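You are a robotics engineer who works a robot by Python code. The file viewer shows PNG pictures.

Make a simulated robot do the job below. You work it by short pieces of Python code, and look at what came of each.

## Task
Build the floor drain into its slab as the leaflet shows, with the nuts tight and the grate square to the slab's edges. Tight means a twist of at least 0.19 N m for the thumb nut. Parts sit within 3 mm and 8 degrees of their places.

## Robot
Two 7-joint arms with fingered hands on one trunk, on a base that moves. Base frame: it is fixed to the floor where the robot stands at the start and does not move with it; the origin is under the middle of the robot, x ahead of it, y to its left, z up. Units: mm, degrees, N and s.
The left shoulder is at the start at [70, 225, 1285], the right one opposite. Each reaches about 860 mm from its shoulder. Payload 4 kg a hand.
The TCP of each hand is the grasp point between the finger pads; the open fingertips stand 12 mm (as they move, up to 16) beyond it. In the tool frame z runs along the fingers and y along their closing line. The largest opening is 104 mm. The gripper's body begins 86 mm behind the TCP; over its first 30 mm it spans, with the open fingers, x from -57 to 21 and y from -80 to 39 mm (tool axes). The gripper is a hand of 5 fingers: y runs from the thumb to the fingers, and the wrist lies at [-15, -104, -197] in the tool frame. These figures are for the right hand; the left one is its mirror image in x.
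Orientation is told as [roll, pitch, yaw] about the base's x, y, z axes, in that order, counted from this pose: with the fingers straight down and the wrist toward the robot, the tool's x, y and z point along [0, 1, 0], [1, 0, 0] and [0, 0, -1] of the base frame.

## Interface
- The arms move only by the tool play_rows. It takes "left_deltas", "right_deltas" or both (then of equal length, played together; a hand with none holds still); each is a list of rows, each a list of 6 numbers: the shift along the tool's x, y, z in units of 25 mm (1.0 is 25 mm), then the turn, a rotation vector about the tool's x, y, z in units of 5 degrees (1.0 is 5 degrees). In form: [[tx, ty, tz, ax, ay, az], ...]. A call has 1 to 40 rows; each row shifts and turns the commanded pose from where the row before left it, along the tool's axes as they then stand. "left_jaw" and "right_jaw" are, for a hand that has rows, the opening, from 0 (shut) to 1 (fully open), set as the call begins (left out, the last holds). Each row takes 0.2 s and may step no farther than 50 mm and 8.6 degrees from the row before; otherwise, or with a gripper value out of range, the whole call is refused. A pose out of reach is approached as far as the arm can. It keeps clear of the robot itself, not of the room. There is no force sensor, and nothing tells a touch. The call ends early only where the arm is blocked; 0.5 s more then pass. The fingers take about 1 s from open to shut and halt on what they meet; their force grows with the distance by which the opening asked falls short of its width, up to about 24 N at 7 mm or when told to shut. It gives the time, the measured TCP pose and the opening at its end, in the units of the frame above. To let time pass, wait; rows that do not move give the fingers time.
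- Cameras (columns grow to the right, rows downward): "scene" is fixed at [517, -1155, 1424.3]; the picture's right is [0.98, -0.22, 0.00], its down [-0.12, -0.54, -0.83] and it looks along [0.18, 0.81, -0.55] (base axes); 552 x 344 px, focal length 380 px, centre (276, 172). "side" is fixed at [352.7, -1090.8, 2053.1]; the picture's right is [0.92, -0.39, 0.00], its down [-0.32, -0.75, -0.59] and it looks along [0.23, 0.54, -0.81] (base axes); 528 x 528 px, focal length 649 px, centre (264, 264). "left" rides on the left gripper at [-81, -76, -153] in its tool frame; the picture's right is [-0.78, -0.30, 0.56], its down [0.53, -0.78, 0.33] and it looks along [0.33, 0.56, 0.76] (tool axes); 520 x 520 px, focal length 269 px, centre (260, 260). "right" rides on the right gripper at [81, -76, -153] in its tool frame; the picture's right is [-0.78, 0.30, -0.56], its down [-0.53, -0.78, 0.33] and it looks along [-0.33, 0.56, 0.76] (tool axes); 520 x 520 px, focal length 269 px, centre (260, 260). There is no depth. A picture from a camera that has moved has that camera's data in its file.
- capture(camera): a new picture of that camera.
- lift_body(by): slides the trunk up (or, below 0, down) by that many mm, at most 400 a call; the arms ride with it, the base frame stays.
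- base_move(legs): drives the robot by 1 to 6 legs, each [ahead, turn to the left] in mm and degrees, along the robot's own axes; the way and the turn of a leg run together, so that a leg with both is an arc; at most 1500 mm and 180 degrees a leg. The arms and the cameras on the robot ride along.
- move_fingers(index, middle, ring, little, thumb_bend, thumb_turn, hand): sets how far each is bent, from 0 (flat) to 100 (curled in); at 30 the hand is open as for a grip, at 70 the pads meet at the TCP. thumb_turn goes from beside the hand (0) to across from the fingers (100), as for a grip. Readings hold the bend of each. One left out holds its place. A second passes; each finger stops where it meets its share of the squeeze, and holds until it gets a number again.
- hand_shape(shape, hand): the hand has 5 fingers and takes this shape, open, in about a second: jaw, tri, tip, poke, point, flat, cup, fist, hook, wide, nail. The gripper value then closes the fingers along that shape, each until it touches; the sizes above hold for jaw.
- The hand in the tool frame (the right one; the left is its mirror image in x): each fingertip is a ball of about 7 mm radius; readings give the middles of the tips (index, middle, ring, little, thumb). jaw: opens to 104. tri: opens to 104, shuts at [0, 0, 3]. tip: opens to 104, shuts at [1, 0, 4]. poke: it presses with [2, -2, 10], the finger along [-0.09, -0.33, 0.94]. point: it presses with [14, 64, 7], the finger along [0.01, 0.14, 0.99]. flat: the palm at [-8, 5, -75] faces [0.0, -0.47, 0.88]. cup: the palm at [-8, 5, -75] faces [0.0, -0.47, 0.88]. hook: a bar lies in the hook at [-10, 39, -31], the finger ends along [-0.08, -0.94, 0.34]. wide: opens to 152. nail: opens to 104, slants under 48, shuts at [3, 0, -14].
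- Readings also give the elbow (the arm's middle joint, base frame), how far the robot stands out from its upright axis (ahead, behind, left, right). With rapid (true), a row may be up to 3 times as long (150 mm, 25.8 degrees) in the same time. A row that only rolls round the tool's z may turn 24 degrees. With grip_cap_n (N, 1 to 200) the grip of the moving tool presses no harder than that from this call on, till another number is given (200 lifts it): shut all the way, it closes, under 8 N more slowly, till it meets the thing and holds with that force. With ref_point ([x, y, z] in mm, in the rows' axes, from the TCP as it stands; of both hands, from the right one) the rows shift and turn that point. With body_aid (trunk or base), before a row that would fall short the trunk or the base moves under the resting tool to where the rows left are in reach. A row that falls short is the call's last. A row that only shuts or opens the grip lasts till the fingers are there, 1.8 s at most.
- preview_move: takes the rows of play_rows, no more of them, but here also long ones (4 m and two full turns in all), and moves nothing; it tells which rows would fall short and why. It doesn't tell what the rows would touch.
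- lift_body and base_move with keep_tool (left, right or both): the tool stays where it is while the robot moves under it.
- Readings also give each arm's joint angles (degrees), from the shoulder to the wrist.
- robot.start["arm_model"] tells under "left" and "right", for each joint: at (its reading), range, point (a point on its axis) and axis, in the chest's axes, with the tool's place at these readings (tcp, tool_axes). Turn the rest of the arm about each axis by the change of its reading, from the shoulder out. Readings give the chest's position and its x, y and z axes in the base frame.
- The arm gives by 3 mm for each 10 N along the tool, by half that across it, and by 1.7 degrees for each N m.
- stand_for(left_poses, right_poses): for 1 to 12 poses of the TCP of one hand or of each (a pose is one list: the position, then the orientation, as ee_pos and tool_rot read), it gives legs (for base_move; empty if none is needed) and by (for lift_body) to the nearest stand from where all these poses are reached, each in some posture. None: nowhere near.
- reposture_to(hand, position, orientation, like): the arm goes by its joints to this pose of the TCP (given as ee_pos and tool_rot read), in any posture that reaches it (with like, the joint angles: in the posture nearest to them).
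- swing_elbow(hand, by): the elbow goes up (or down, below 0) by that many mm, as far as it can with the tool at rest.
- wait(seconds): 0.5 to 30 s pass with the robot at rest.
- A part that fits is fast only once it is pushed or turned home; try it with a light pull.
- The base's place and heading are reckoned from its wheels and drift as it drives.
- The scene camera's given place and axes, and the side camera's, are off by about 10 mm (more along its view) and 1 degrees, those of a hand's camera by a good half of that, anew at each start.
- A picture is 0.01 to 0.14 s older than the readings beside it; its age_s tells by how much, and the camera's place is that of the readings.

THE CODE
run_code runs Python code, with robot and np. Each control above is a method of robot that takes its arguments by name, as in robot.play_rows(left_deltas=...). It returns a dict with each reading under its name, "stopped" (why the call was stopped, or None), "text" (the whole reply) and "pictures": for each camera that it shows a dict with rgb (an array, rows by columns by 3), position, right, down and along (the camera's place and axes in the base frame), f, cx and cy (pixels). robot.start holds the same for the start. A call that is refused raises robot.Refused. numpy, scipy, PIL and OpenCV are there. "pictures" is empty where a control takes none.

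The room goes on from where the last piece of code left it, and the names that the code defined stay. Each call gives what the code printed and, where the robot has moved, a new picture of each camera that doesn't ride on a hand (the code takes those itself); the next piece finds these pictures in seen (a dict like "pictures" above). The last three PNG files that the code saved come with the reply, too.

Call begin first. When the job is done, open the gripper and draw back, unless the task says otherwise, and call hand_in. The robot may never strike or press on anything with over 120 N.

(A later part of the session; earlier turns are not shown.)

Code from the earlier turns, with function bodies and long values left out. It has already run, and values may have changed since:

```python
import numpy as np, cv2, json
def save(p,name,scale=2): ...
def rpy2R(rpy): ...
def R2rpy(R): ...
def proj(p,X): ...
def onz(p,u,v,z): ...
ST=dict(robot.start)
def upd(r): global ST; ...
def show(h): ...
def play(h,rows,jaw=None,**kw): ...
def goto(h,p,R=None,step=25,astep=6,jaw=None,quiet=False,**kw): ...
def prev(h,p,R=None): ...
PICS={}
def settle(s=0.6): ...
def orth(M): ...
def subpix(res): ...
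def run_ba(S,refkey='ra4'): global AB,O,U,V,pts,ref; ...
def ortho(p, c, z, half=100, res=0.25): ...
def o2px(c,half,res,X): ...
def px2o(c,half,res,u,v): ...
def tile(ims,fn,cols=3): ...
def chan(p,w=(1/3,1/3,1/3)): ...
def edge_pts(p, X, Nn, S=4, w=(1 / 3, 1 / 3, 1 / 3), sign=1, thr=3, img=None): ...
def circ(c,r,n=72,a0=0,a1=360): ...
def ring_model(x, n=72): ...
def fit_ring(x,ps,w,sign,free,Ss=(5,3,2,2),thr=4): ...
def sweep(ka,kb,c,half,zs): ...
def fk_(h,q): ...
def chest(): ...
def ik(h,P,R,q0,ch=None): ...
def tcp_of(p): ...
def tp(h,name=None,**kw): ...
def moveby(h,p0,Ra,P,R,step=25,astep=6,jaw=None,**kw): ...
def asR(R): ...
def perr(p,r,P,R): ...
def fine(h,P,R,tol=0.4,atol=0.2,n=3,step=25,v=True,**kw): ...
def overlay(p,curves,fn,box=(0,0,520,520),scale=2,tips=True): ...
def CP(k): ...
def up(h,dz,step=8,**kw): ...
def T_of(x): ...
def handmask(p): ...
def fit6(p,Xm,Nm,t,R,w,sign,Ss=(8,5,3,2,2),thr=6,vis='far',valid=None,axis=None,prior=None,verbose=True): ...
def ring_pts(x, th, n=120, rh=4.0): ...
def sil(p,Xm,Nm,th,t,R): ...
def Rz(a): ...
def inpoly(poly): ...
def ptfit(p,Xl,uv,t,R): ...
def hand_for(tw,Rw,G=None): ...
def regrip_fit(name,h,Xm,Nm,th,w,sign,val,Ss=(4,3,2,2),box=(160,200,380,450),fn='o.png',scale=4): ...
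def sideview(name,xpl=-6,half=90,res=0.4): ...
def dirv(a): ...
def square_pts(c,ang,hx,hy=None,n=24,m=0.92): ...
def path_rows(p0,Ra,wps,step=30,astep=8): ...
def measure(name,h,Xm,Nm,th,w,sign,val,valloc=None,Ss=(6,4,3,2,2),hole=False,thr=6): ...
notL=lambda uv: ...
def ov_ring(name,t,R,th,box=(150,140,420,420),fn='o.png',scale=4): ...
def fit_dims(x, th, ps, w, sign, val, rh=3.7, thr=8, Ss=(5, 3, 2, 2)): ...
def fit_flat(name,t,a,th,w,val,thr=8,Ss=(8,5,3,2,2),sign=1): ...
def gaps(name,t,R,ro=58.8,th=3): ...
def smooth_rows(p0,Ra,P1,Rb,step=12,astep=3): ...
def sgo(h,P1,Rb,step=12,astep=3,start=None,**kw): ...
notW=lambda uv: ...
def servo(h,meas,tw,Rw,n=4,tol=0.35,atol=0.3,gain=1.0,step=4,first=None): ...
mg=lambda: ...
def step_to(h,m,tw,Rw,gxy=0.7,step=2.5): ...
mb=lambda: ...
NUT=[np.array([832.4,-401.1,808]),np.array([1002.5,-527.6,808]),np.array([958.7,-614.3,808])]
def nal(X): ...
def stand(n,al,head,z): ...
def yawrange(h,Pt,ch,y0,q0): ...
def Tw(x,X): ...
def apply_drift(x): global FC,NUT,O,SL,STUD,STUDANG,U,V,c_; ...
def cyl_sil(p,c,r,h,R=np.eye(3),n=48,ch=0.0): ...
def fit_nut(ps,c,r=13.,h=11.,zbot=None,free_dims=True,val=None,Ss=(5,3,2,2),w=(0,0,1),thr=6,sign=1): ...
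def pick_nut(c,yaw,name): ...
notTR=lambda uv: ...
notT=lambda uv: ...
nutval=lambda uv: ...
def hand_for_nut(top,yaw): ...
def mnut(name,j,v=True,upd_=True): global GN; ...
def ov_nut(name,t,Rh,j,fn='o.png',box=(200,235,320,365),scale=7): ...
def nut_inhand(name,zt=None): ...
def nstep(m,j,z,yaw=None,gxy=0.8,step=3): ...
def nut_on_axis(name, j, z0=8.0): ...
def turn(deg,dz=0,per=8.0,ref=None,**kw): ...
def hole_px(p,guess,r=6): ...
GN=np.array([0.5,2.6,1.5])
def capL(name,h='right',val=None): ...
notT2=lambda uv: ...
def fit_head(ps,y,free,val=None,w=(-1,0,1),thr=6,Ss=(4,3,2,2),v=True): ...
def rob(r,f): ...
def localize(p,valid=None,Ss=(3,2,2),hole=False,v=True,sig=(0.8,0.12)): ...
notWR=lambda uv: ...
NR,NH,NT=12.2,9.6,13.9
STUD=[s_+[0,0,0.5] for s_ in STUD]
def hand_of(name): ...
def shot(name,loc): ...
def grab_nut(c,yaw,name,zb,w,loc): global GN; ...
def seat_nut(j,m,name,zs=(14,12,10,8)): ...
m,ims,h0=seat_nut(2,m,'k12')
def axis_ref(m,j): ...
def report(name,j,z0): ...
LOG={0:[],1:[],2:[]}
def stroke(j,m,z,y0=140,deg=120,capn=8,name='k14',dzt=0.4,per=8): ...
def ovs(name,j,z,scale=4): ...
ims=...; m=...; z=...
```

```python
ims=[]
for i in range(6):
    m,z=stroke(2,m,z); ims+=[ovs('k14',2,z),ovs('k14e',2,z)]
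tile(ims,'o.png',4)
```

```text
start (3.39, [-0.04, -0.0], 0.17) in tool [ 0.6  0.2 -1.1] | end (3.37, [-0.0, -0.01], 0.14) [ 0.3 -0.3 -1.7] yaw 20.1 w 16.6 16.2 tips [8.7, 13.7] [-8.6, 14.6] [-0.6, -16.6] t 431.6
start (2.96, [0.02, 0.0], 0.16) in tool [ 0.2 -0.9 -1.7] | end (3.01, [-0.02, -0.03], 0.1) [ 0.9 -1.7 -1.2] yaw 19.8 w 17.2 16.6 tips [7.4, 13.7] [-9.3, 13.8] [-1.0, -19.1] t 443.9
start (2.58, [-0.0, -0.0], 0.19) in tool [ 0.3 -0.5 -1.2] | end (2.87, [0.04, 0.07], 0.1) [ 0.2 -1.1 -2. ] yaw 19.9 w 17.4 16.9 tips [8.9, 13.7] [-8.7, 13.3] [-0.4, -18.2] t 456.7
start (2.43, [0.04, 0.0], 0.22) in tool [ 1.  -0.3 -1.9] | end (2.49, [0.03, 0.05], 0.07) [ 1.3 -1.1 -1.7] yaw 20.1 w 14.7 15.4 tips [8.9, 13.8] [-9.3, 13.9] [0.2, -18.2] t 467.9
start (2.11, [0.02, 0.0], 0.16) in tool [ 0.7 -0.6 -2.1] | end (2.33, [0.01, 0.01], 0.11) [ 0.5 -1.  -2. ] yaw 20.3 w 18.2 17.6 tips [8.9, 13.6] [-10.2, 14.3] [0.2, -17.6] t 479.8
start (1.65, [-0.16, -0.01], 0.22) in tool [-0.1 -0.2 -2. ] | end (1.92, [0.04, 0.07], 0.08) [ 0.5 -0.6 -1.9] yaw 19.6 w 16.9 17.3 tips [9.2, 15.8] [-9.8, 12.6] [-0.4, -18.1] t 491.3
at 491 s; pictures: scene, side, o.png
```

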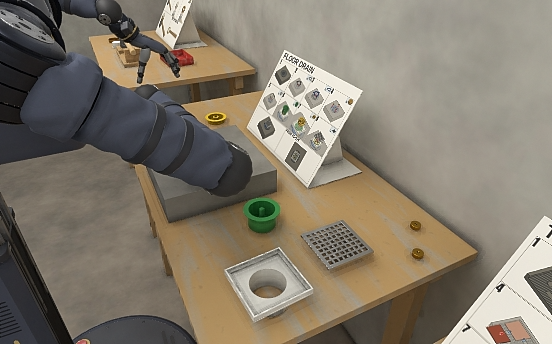

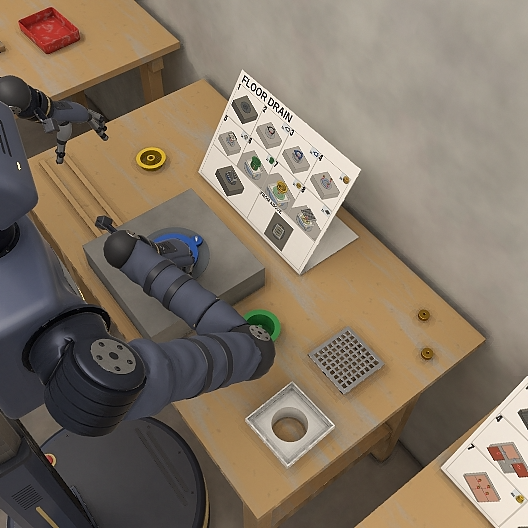

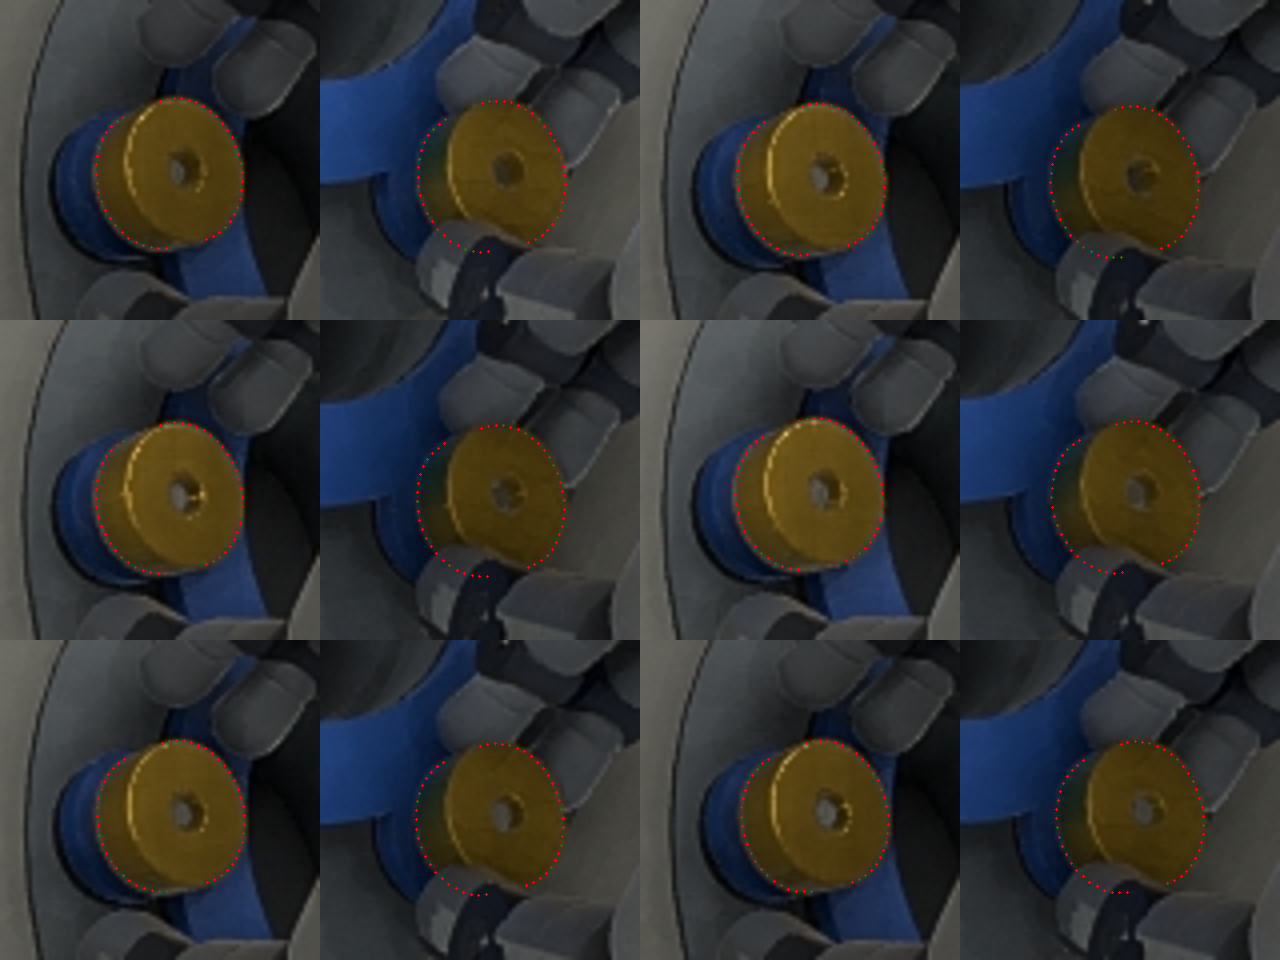

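```python
play('right',[[0]*6]*2,jaw=0.36); up('right',110,15)
upd(robot.lift_body(by=-70)); show('right'); show('left'); print(ST['chest position'],ST['right_elbow'],ST['left_elbow'])
goto('right',[760,-470,930],[0,0,15])
prev('right',NUT[1]+[0,0,5],[0,0,10])
goto('right',NUT[1]+[-20,0,60],[0,0,10]); settle(); print(ST['right_elbow'])
p=shot('q1',False); print(proj(p,NUT[1]+[0,0,6]),proj(p,NUT[2]+[0,0,6])); save(p,'q1.png')
```

```text
right pos [511.9, -264.6, 938.2] rot [0.1, -0.2, 19.9] w 38.2 q [62.9, -2.5, -88.0, 115.2, 28.2, -111.7, 95.7] t 496.3
left pos [418.6, 59.7, 950.5] rot [-0.3, 0.0, 20.0] w 98.3 q [72.0, 115.2, -93.5, 132.1, 58.6, -38.1, 39.1] t 496.3
[192.2, -465.2, 1219.3] [589.0, -567.4, 1070.2] [25.4, 41.4, 1257.8]
right pos [759.7, -471.4, 932.1] rot [-0.4, 0.3, 15.0] w 38.1 q [69.1, 42.3, -80.3, 111.0, 40.1, -77.0, 69.1] t 499.3
every row is in reach
right fingertips at the last pose, as now bent (base frame): [[1030.0, -514.0, 808.0], [1034.0, -532.0, 808.0], [1004.0, -553.0, 868.0], [1005.0, -564.0, 874.0], [980.0, -532.0, 809.0]]
right pos [987.6, -527.7, 868.6] rot [0.1, -0.3, 10.0] w 38.1 q [70.0, 24.3, -76.2, 45.9, 53.9, -48.0, 32.7] t 501.9
[624.0, -714.5, 1116.6]
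[242.3 306. ] [292.1 410. ]
at 503 s; pictures: scene, side, q1.png
```

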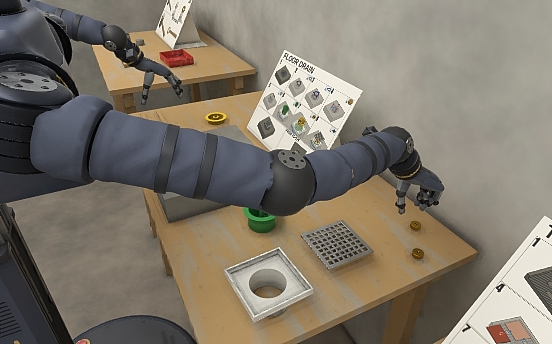

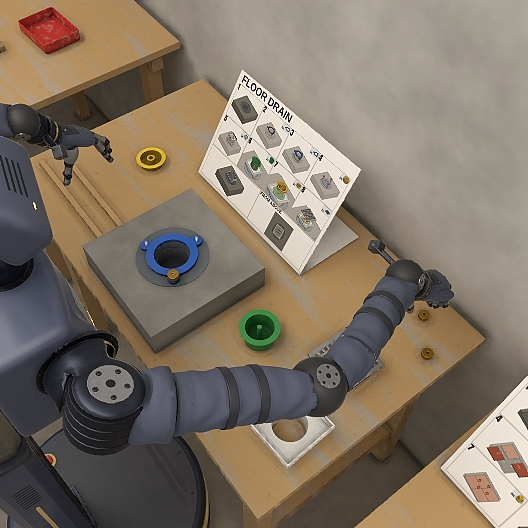

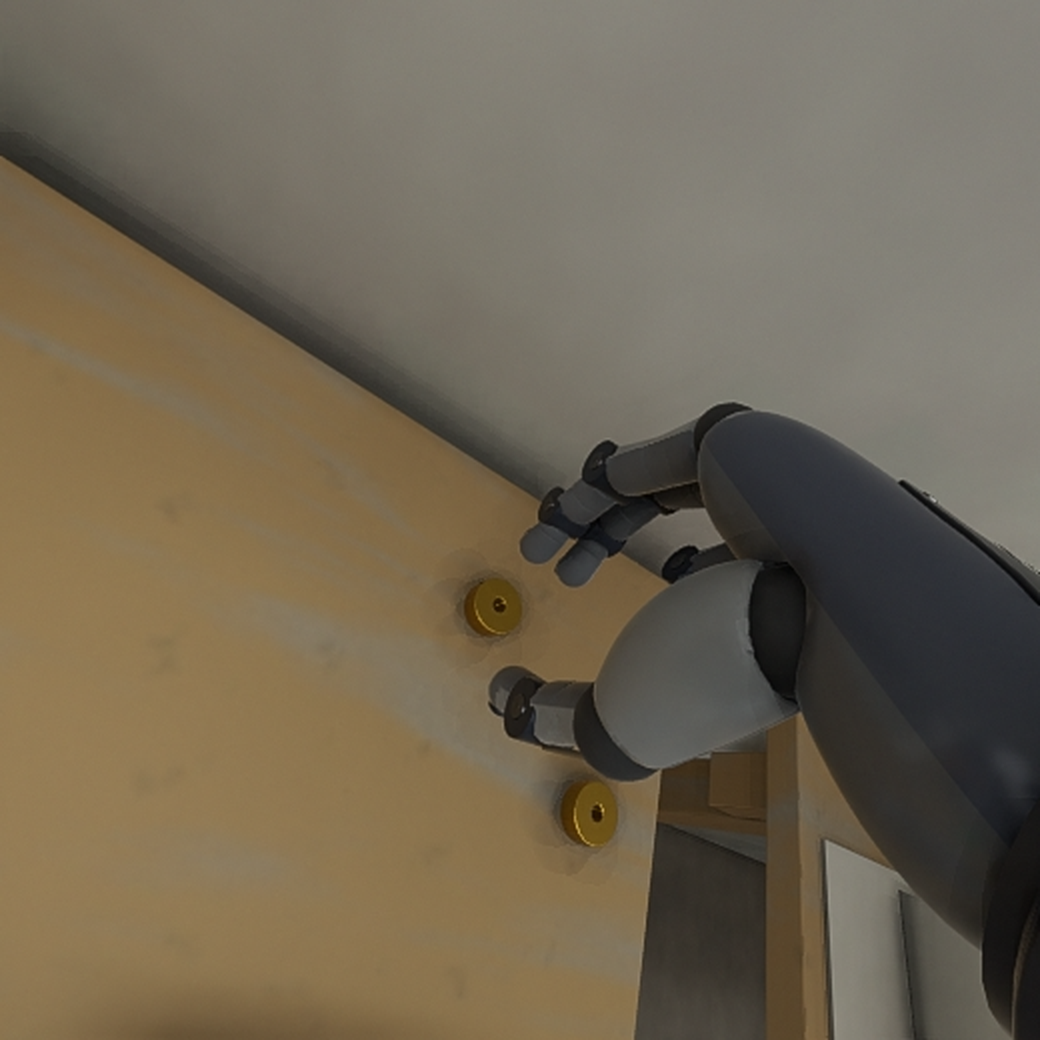

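```python
p=CP('q1'); N2=onz(p,499/2,604/2,813.6); N3=onz(p,597/2,813/2,813.6); print(N2,N3,nal(N2),nal(N3))
print('far edge',nal(onz(p,300/2,349/2,799.7)),nal(onz(p,20/2,169/2,799.7)),nal(onz(p,500/2,476/2,799.7)))
```

```text
[1013.3 -530.7  813.6] [ 967.5 -618.7  813.6] (388.2, 434.0) (322.4, 508.2)
far edge (460.1, 308.6) (460.7, 197.8) (460.4, 420.1)
at 503 s; pictures: none, as the robot has not moved
```

```python
ims=grab_nut(N2,10,'q2',799.7,(0,0,1),False); tile(ims,'o.png',2); show('right')
```

```text
in tool [-1.1  1.4 18.1]
in tool [ 1.4  1.3 -1.1]
head [1007.69, -531.9, 813.6, 12.2, 9.6] 0.13 35
GN [ 1.2 -1.3 -1. ] hole px [270.2, 308.95] [270.29, 309.27] [9.1, 13.9, 4.3] [-9.0, 13.0, 3.8] [0.3, -19.0, 2.8]
right pos [1010.4, -534.0, 829.4] rot [0.1, 0.2, 10.0] w 16.4 q [69.1, 13.7, -71.8, 21.9, 60.6, -40.0, 16.2] t 510.4
at 510 s; pictures: scene, side, o.png
```

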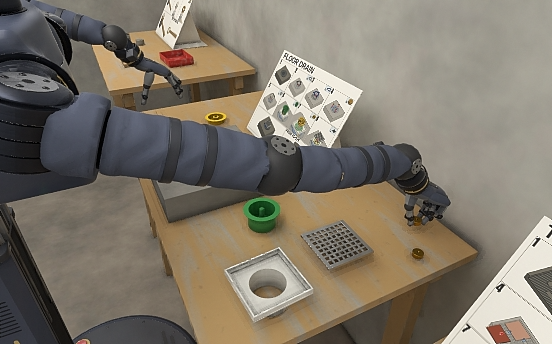

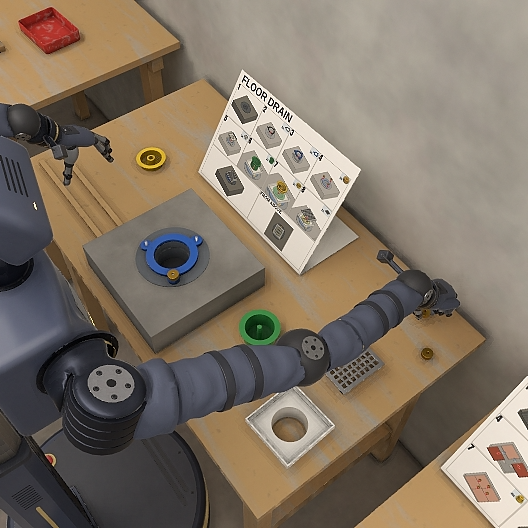

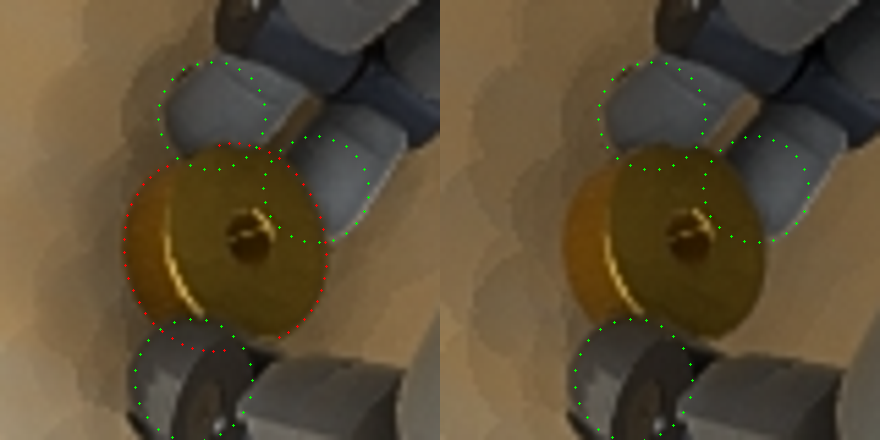

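```python
sgo('right',[960,-530,890],[0,0,10],step=20)
sgo('right',[720,-450,940],[0,0,35],step=30,astep=7)
sgo('right',*hand_for_nut(STUD[0]+[0,0,34],135),step=30,astep=7); settle(0.6); show('right'); print(ST['right_elbow'])
m=mnut('q3',0); print(np.round(hole_px(PICS['q3'],(270,309)),2).tolist(),GN)
nstep(m,0,22,step=5); m=mnut('q3',0,upd_=False)
m,ims,h0=seat_nut(0,m,'q3',zs=(14,12,9.5,7,5)); tile(ims,'o.png',3)
```

```text
right pos [592.9, -185.2, 928.3] rot [0.2, 0.1, 135.2] w 14.4 q [75.1, -4.3, -84.7, 64.0, 105.5, -68.8, -60.3] t 520.8
[612.4, -551.8, 1137.4]
top-stud [-2.92, 0.65, 31.92] rpy [  0.3   0.2 135.1] shift [1.3, 0.08] 0.19 36 t 520.8
[269.15, 307.65] [ 2.5 -1.3 -1. ]
top-stud [-0.95, -0.45, 22.22] rpy [  0.3   0.2 135.1] shift [0.37, 0.1] 0.13 39 t 522.2
top-stud [0.06, 0.38, 17.14] rpy [ -0.1  -0.1 135.1] shift [0.22, 0.08] 0.17 39 t 523.7
top-stud [0.29, 0.62, 13.29] rpy [ -0.1  -0.1 135.2] shift [0.18, -0.07] 0.16 38 t 525.0
   hole shift [0.28, 0.09] on-axis (13.99, [0.27, -0.01], 0.22)
top-stud [0.06, 0.1, 11.95] rpy [ -0.1  -0.1 135.1] shift [-0.1, 0.04] 0.17 39 t 526.0
   hole shift [0.49, 0.16] on-axis (12.06, [0.07, -0.0], 0.17)
top-stud [0.27, 0.2, 9.86] rpy [  0.2   0.2 135. ] shift [-0.06, -0.02] 0.19 39 t 527.2
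   hole shift [0.4, 0.05] on-axis (10.01, [0.28, -0.01], 0.22)
top-stud [0.13, 0.19, 7.14] rpy [ -0.1  -0.1 135.1] shift [0.44, -0.16] 0.25 38 t 528.5
   hole shift [-0.14, 0.04] on-axis (7.31, [0.13, -0.0], 0.25)
top-stud [-0.2, 0.04, 5.28] rpy [ -0.1  -0.  135.1] shift [0.49, -0.1] 0.1 36 t 529.8
   hole shift [-0.11, -0.18] on-axis (5.32, [-0.19, 0.01], 0.11)
at 530 s; pictures: scene, side, o.png
```

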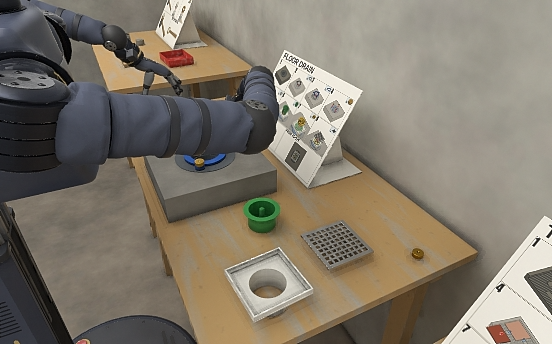

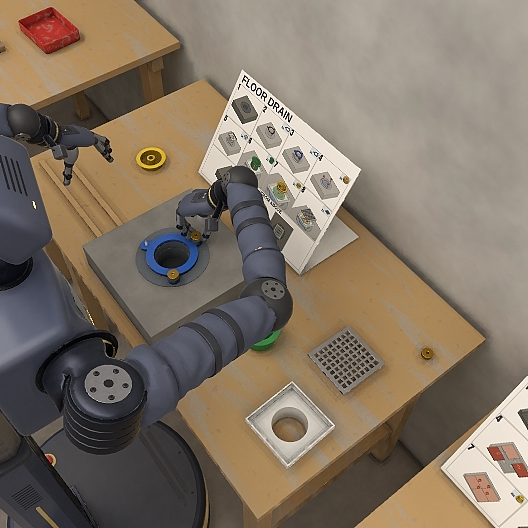

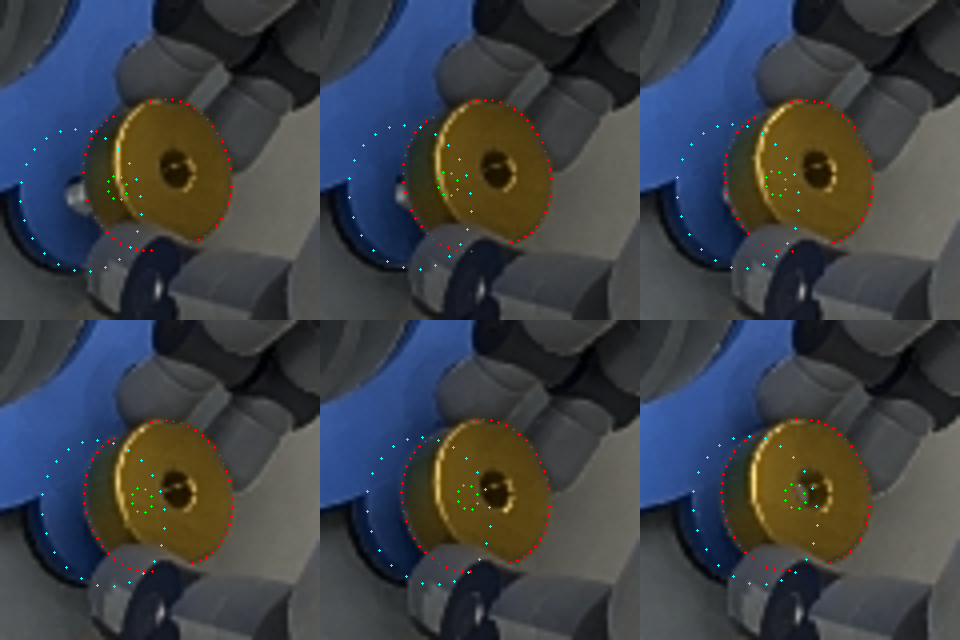

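```python
nstep(m,0,3.3,gxy=0.2,step=2); m,z=report('q4',0,5)
turn(120,0.3,per=6,ref=axis_ref(m,0)); settle(0.5); m,z=report('q4',0,5)
ims=[]
for i in range(4):
    m,z=stroke(0,m,z,y0=135); ims+=[ovs('k14',0,z),ovs('k14e',0,z)]
tile(ims,'o.png',4)
```

```text
nut top (5.24, [-0.12, 0.0], 0.07) stud in tool [2.7, -1.6, 3.5] rpy [  0.2   0.1 135. ] w 15.1 t 530.7
nut top (4.63, [-0.02, -0.03], 0.13) stud in tool [3.3, -1.4, 2.5] rpy [-0.   0.2 15.1] w 15.6 t 535.6
start (5.02, [-0.28, 0.01], 0.1) in tool [ 0.7 -0.6 -2.3] | end (4.31, [-0.03, -0.04], 0.11) [ 0.9 -0.8 -1.1] yaw 14.8 w 15.3 15.0 tips [9.2, 14.1] [-8.1, 14.2] [-0.1, -17.7] t 548.4
start (4.67, [-0.18, 0.01], 0.11) in tool [ 0.2 -0.4 -1.6] | end (3.91, [-0.02, -0.04], 0.16) [ 1.3 -1.3 -0.2] yaw 15.1 w 18.0 15.1 tips [8.9, 14.4] [-8.7, 12.6] [-1.3, -19.1] t 560.1
start (4.37, [-0.2, 0.01], 0.12) in tool [ 1.3  0.4 -1.4] | end (3.62, [-0.05, -0.08], 0.18) [ 1.6  0.5 -0.6] yaw 14.9 w 17.9 17.9 tips [9.0, 14.0] [-8.0, 14.8] [0.0, -16.0] t 572.8
start (4.11, [-0.26, 0.01], 0.1) in tool [ 0.8  0.5 -1.2] | end (3.28, [-0.04, -0.06], 0.18) [ 1.9  0.4 -0.7] yaw 15.0 w 18.5 18.5 tips [9.3, 16.3] [-9.7, 12.9] [0.0, -17.6] t 585.6
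at 586 s; pictures: scene, side, o.png
```

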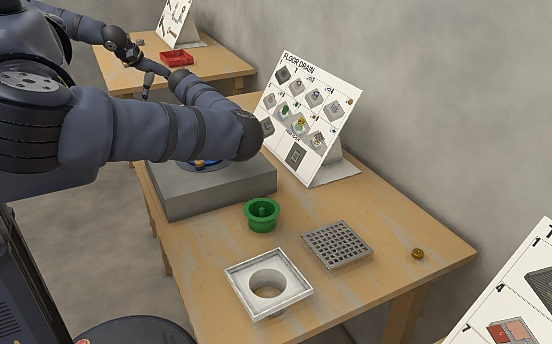

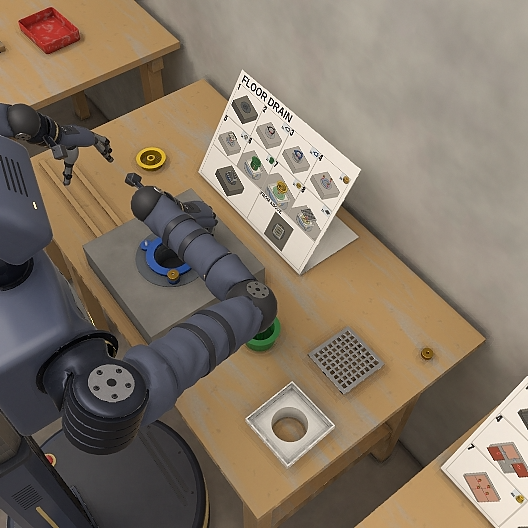

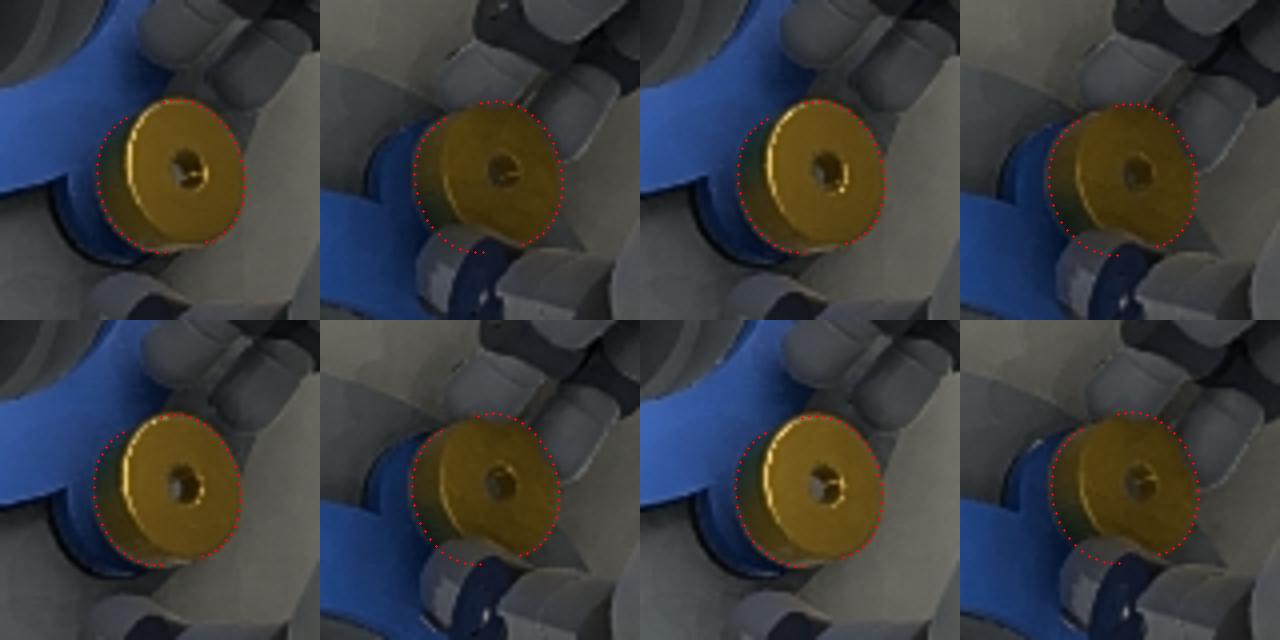

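```python
for i in range(5): m,z=stroke(0,m,z,y0=135)
play('right',[[0]*6]*2,jaw=0.36); up('right',45,15)
goto('right',[700,-430,940],[0,0,15],quiet=True); goto('right',[900,-600,900],[0,0,10],quiet=True)
N3b=N3+[-3,0,0]
goto('right',N3b+[-15,0,50],[0,0,10]); settle(0.5); p=shot('q5',False); uv=hole_px(p,proj(p,N3b)); print(proj(p,N3b),uv); overlay(p,[(N3b,(255,0,0))],'o.png',(180,230,340,390),5)
```

```text
start (3.9, [-0.23, 0.01], 0.12) in tool [ 1.   0.2 -1.8] | end (3.06, [-0.03, -0.05], 0.11) [ 0.8 -0.1 -1.3] yaw 14.9 w 16.4 14.3 tips [8.7, 13.8] [-9.2, 14.7] [0.1, -17.1] t 598.6
start (3.44, [-0.29, 0.01], 0.1) in tool [ 0.5  0.4 -1.9] | end (2.61, [-0.01, -0.01], 0.13) [ 0.6  0.4 -0.8] yaw 15.0 w 16.1 16.1 tips [8.4, 15.7] [-7.6, 14.8] [-0.3, -17.6] t 611.8
start (3.16, [-0.2, 0.01], 0.15) in tool [ 0.3 -0.  -1.7] | end (2.36, [-0.08, -0.13], 0.19) [-0.6 -0.4 -0.7] yaw 15.5 w 13.5 13.9 tips [8.6, 13.2] [-8.7, 15.1] [0.3, -18.2] t 625.5
start (2.86, [-0.22, 0.01], 0.11) in tool [ 0.4  0.3 -1.3] | end (2.04, [-0.01, -0.01], 0.14) [ 0.7  0.1 -0.7] yaw 14.9 w 16.2 15.0 tips [8.2, 14.9] [-9.1, 15.0] [0.0, -17.1] t 638.6
start (2.49, [-0.2, 0.01], 0.1) in tool [ 0.6  0.1 -1.4] | end (1.57, [-0.05, -0.07], 0.2) [ 1.7 -0.5 -0.4] yaw 15.1 w 16.1 16.0 tips [9.3, 15.5] [-8.9, 13.1] [1.6, -18.4] t 651.1
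right pos [948.9, -616.8, 863.7] rot [0.1, -0.1, 10.0] w 37.3 q [69.6, 42.7, -83.4, 65.7, 57.0, -45.4, 38.0] t 660.4
[246.3 305.5] [246.7 305.6]
at 661 s; pictures: scene, side, o.png
```

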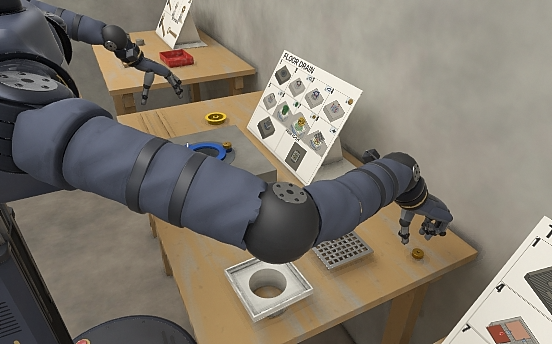

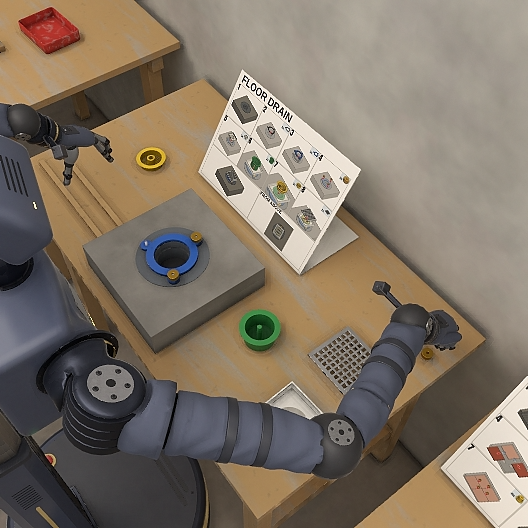

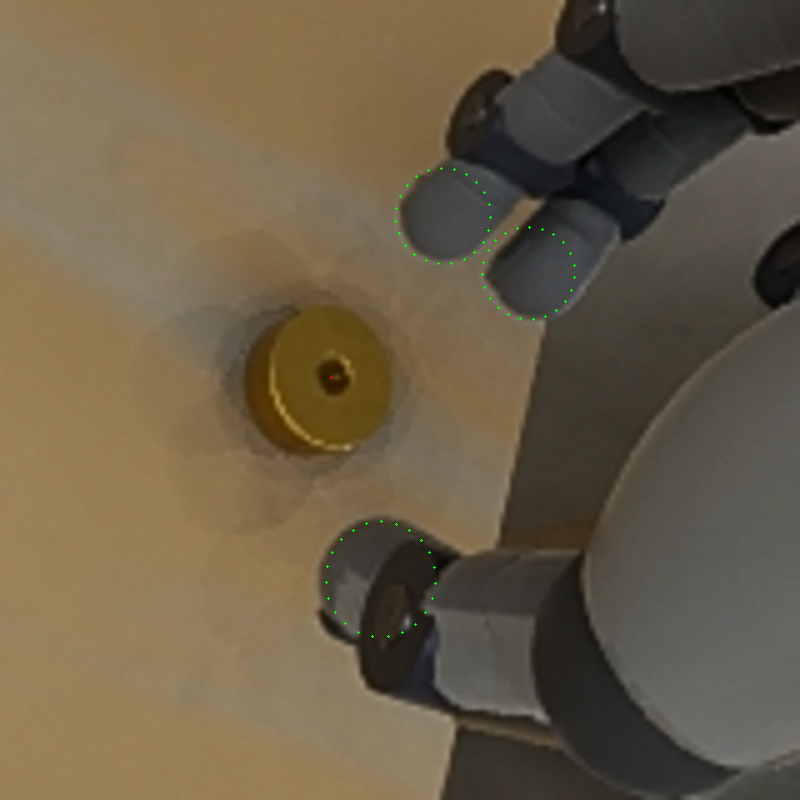

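```python
ims=grab_nut(N3b,10,'q6',799.7,(0,0,1),False); tile(ims,'o1.png',2)
goto('left',[420,170,980],[0,0,40])
sgo('right',[920,-590,890],[0,0,10],step=20)
sgo('right',[700,-430,940],[0,0,45],step=30,astep=7)
sgo('right',[590,-290,945],[0,0,90],step=30,astep=7)
sgo('right',*hand_for_nut(STUD[1]+[0,0,36],150),step=25,astep=7); settle(0.6); show('right'); print(ST['right_elbow'])
print(robot.preview_move(right_deltas=[[0,0,0,0,0,8/5]]*15)['text'][:200])
m=mnut('q7',1); print(np.round(hole_px(PICS['q7'],(270,309)),2).tolist(),GN); ov_nut('q7',m[0],m[2],1)
```

```text
in tool [ 2.2  0.5 17.8]
in tool [ 1.1  1.  -1.1]
head [964.37, -620.84, 813.6, 12.2, 9.6] 0.08 35
GN [ 0.6 -0.4 -0.9] hole px [271.06, 308.07] [270.82, 308.28] [8.8, 16.4, 4.4] [-9.4, 15.0, 3.5] [0.1, -18.3, 3.5]
left pos [420.3, 170.9, 982.8] rot [0.0, 0.3, 40.1] w 98.3 q [71.7, 112.7, -84.6, 117.1, 65.8, -47.0, 44.0] t 670.0
right pos [482.8, -154.2, 933.0] rot [0.0, 0.0, 150.1] w 15.7 q [74.3, -13.5, -86.8, 68.2, 105.1, -70.7, -60.9] t 681.1
[586.6, -501.8, 1131.4]
every row is in reach
right fingertips at the last pose, as now bent (base frame): [[491.0, -138.0, 929.0], [500.0, -154.0, 929.0], [490.0, -178.0, 995.0], [495.0, -189.0, 1000.0], [467.0, -163.0, 930
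top-stud [-1.59, 2.25, 36.28] rpy [  0.2   0.  150.1] shift [-0.06, -0.63] 0.26 35 t 681.1
[270.72, 308.17] [ 0.5 -1.  -0.9]
at 681 s; pictures: scene, side, o1.png, o.png
```

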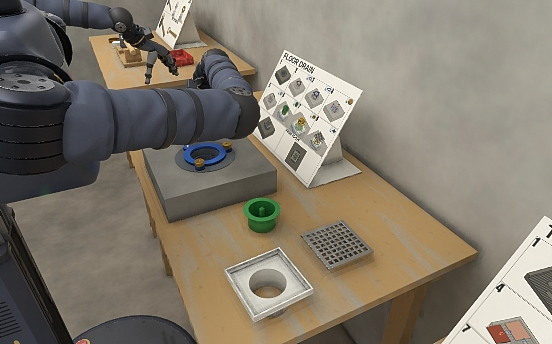

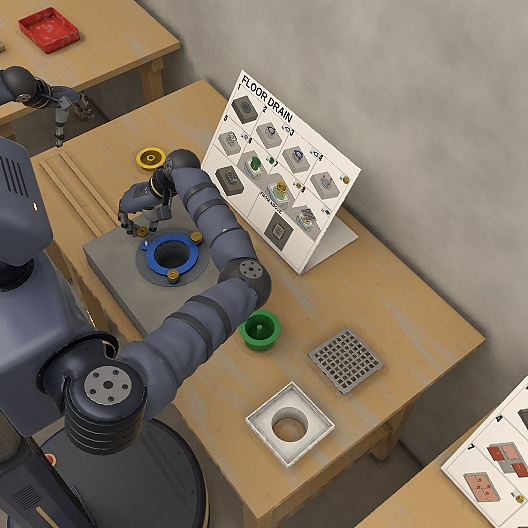

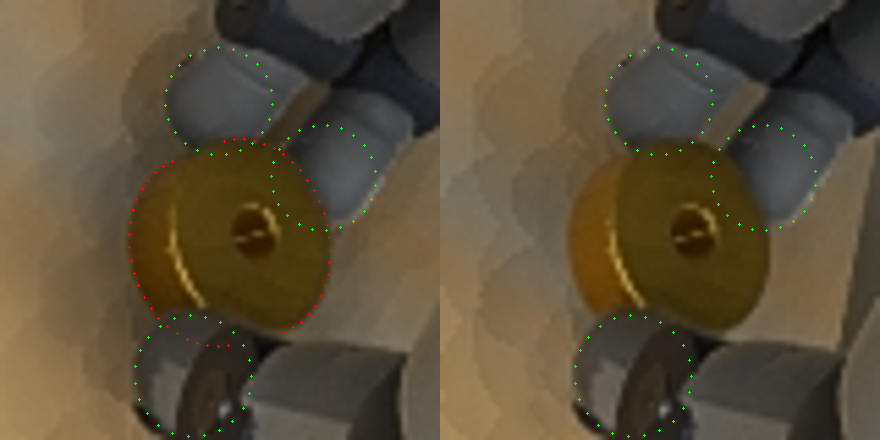

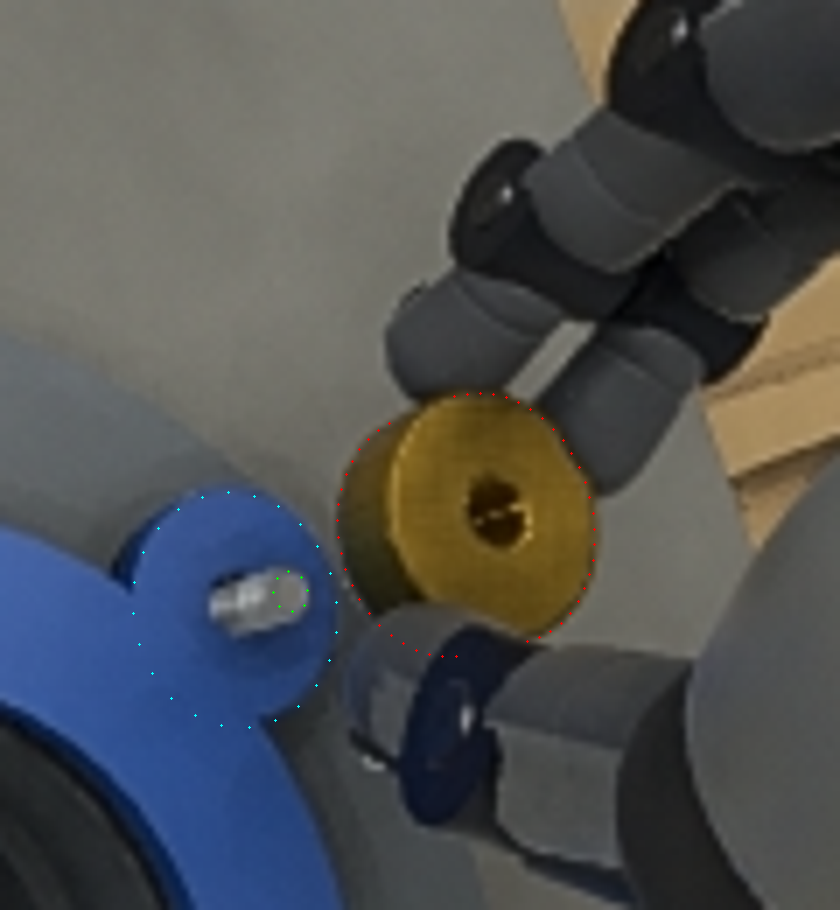

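```python
nstep(m,1,22,step=5); m=mnut('q7',1,upd_=False)
m,ims,h0=seat_nut(1,m,'q7',zs=(14,12,9.5,7,5)); tile(ims,'o.png',3)
```

```text
top-stud [-0.67, 0.02, 21.75] rpy [  0.2   0.  150.1] shift [0.03, 0.07] 0.21 39 t 682.5
top-stud [0.36, 0.45, 16.57] rpy [  0.2   0.  150.1] shift [0.03, 0.1] 0.19 38 t 683.7
top-stud [0.24, -0.49, 16.18] rpy [  0.2   0.  150.1] shift [0.2, 0.02] 0.15 37 t 684.8
top-stud [-0.86, -0.03, 16.87] rpy [ -0.3  -0.1 150.1] shift [0.57, 0.05] 0.22 39 t 685.7
top-stud [0.37, 0.39, 16.56] rpy [ -0.3  -0.1 150.1] shift [0.11, 0.12] 0.15 38 t 686.8
top-stud [-0.01, -0.03, 14.37] rpy [  0.2   0.  150.1] shift [0.1, 0.1] 0.14 37 t 687.9
   hole shift [-0.01, 0.01] on-axis (14.26, [-0.02, -0.01], 0.13)
top-stud [0.26, 0.22, 11.86] rpy [  0.2  -0.  150.1] shift [0.19, 0.1] 0.13 39 t 689.0
   hole shift [-0.0, 0.01] on-axis (11.98, [0.3, 0.07], 0.12)
top-stud [0.5, 0.02, 9.67] rpy [ -0.3  -0.1 150.2] shift [0.19, 0.16] 0.14 39 t 690.3
   hole shift [0.06, 0.01] on-axis (9.55, [0.49, 0.11], 0.12)
top-stud [0.3, -0.22, 7.33] rpy [ -0.    0.  150.1] shift [0.45, -0.33] 0.2 39 t 691.8
   hole shift [-0.26, 0.54] on-axis (6.94, [0.24, 0.05], 0.16)
top-stud [0.01, -0.08, 5.09] rpy [  0.   -0.  150.1] shift [0.1, 0.12] 0.05 39 t 692.9
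   hole shift [-0.01, 0.54] on-axis (4.97, [-0.02, -0.0], 0.05)
at 693 s; pictures: scene, side, o.png
```

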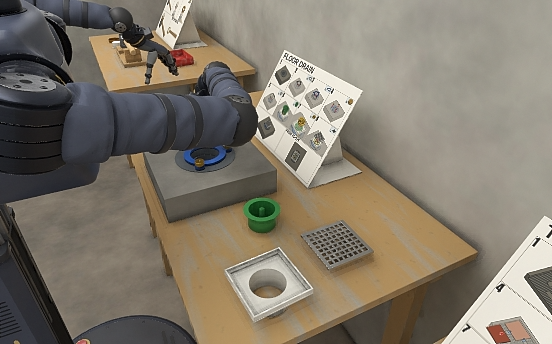

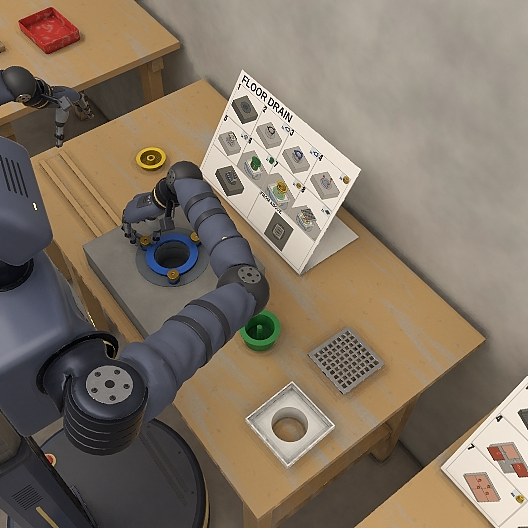

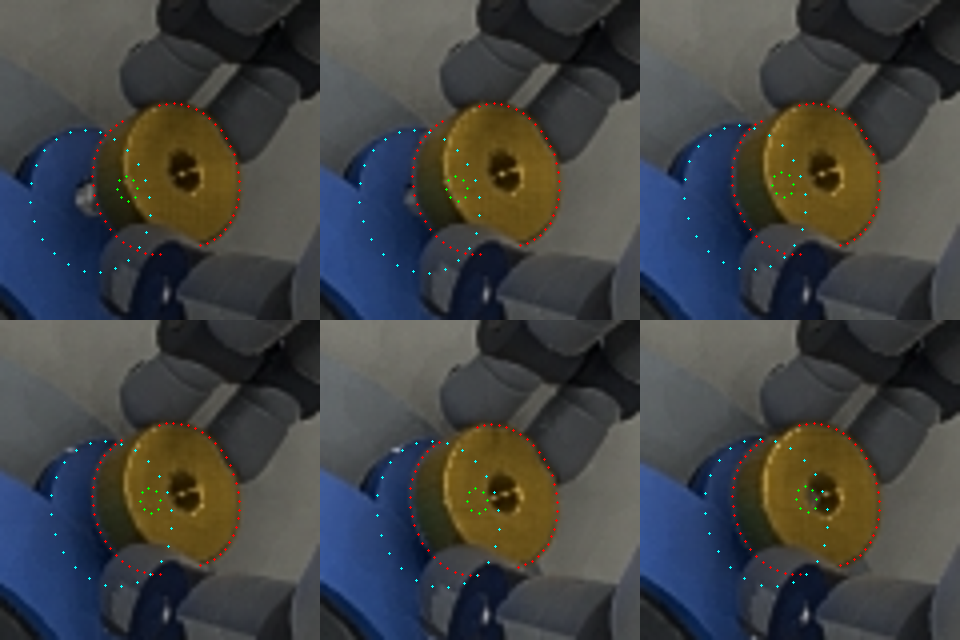

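```python
nstep(m,1,3.3,gxy=0.2,step=2); m,z=report('q8',1,5)
turn(110,0.3,per=6,ref=axis_ref(m,1)); settle(0.5); m,z=report('q8',1,5); show('right')
ims=[]
for i in range(4):
    m,z=stroke(1,m,z,y0=155,deg=115); ims+=[ovs('k14',1,z),ovs('k14e',1,z)]
tile(ims,'o.png',4); show('right')
```

```text
nut top (4.94, [-0.02, -0.0], 0.06) stud in tool [0.5, -0.8, 3.1] rpy [  0.    0.  150.2] w 16.5 t 694.0
nut top (4.73, [0.01, 0.1], 0.16) stud in tool [1.0, -1.0, 2.7] rpy [ 0.2 -0.2 40. ] w 16.5 t 698.7
right pos [485.4, -156.8, 900.0] rot [0.2, -0.2, 40.2] w 16.5 q [59.9, -13.5, -90.9, 95.5, 24.7, -91.0, 77.2] t 698.7
start (4.71, [-0.0, -0.0], 0.09) in tool [ 0.5  0.7 -1.4] | end (4.66, [0.01, 0.04], 0.16) [ 0.4 -0.6 -1.3] yaw 40.1 w 16.5 14.7 tips [10.4, 13.2] [-8.2, 14.7] [1.2, -17.4] t 711.0
start (4.52, [-0.03, -0.01], 0.07) in tool [ 0.9  0.2 -1.6] | end (3.82, [-0.0, -0.04], 0.19) [ 1.8  0.  -1.1] yaw 40.0 w 13.2 13.6 tips [9.2, 14.8] [-8.3, 13.6] [0.7, -17.9] t 723.4
start (4.12, [-0.04, -0.01], 0.08) in tool [ 0.5  0.3 -1.6] | end (4.15, [-0.01, -0.12], 0.21) [ 0.6  0.  -1.8] yaw 40.1 w 18.5 17.5 tips [8.6, 13.5] [-8.9, 14.4] [-0.3, -16.5] t 735.7
start (3.71, [-0.03, -0.01], 0.06) in tool [ 1.3  0.5 -0.8] | end (3.42, [-0.03, -0.24], 0.17) [ 1.7  0.7 -0.7] yaw 40.3 w 15.9 16.6 tips [9.5, 15.4] [-8.3, 13.4] [-0.6, -15.9] t 748.1
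right pos [484.3, -159.2, 898.2] rot [-0.1, -0.1, 40.2] w 16.6 q [60.0, -13.3, -91.1, 96.0, 24.9, -91.2, 77.2] t 748.1
at 748 s; pictures: scene, side, o.png
```

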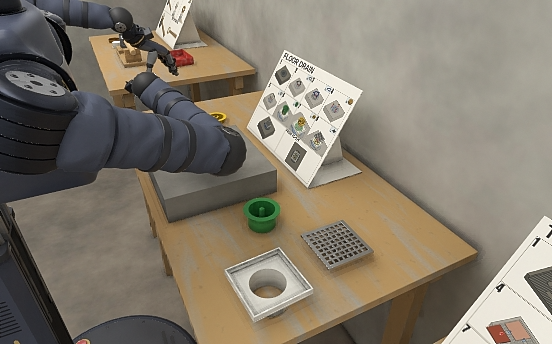

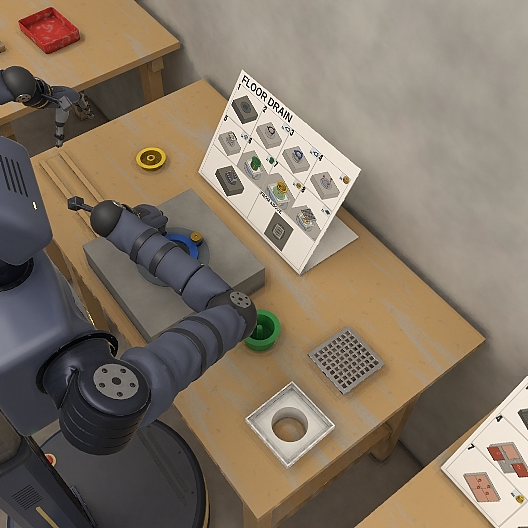

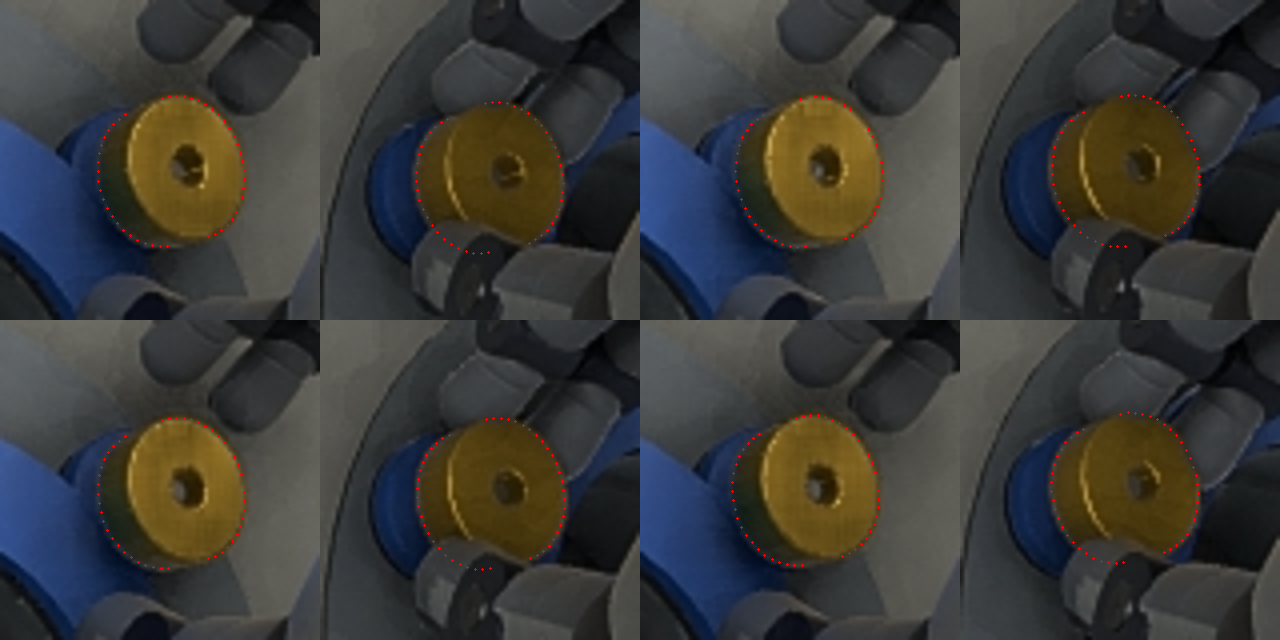

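```python
ims=[]
for i in range(9):
    m,z=stroke(1,m,z,y0=155,deg=115); ims+=[ovs('k14',1,z),ovs('k14e',1,z)]
    if len(LOG[1])>9 and LOG[1][-3]-LOG[1][-1]<0.2: break
tile(ims[-8:],'o.png',4); print(LOG)
```

```text
start (3.53, [0.0, 0.0], 0.1) in tool [ 0.6 -0.2 -1.6] | end (2.99, [-0.01, -0.08], 0.21) [ 0.  -0.2 -0.8] yaw 39.7 w 16.5 17.2 tips [9.2, 13.9] [-9.9, 15.1] [-1.6, -16.8] t 760.9
start (3.17, [-0.04, -0.01], 0.09) in tool [ 1.4  0.1 -1. ] | end (2.67, [-0.02, -0.15], 0.19) [ 2.4 -0.1 -0.3] yaw 40.0 w 15.3 15.4 tips [8.7, 15.1] [-8.5, 13.9] [1.3, -17.8] t 772.0
start (2.85, [-0.0, -0.0], 0.07) in tool [-0.  -0.1 -1.3] | end (2.72, [-0.02, -0.19], 0.25) [ 0.4 -0.6 -1.3] yaw 39.9 w 16.5 16.5 tips [9.2, 14.4] [-8.9, 13.9] [-0.4, -16.5] t 784.0
start (2.56, [-0.02, -0.01], 0.08) in tool [ 0.5 -1.3 -1.4] | end (2.13, [-0.02, -0.13], 0.19) [ 1.2 -1.6 -0.9] yaw 40.1 w 16.4 16.4 tips [8.5, 13.6] [-8.4, 13.1] [0.3, -18.7] t 795.7
start (2.24, [-0.01, -0.0], 0.07) in tool [ 0.6 -0.6 -1.5] | end (1.99, [-0.02, -0.14], 0.21) [ 1.8 -1.1 -0.8] yaw 39.7 w 17.1 13.8 tips [9.1, 14.9] [-9.2, 12.3] [0.2, -17.9] t 808.1
start (1.94, [0.02, 0.01], 0.06) in tool [ 0.3  0.4 -1.4] | end (1.69, [-0.01, -0.09], 0.19) [ 0.2 -0.7 -1.1] yaw 40.1 w 17.5 17.4 tips [9.2, 14.5] [-9.2, 13.8] [-0.5, -18.9] t 820.7
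start (1.7, [0.03, 0.01], 0.07) in tool [ 0.1 -0.6 -1.1] | end (1.5, [-0.02, -0.13], 0.22) [ 0.2 -0.9 -0.6] yaw 39.8 w 17.2 16.4 tips [8.8, 14.1] [-8.9, 14.2] [0.7, -18.3] t 832.0
start (1.37, [-0.01, -0.0], 0.1) in tool [ 1.4 -1.1 -1.7] | end (1.22, [-0.03, -0.21], 0.2) [ 1.9 -1.2 -1.4] yaw 39.9 w 14.3 13.3 tips [9.1, 13.3] [-8.6, 12.9] [-0.2, -19.6] t 844.2
start (1.09, [0.01, 0.0], 0.08) in tool [ 0.8  0.2 -1.7] | end (1.17, [-0.03, -0.28], 0.24) [ 2.5 -0.2 -1.3] yaw 40.1 w 16.0 15.1 tips [10.5, 13.8] [-9.0, 14.4] [-2.7, -17.7] t 855.6
{0: [5.02, 4.67, 4.37, 4.11, 3.9, 3.44, 3.16, 2.86, 2.49], 1: [4.71, 4.52, 4.12, 3.71, 3.53, 3.17, 2.85, 2.56, 2.24, 1.94, 1.7, 1.37, 1.09], 2: [4.23, 3.93, 3.73, 3.39, 2.96, 2.58, 2.43, 2.11, 1.65]}
at 856 s; pictures: scene, side, o.png
```

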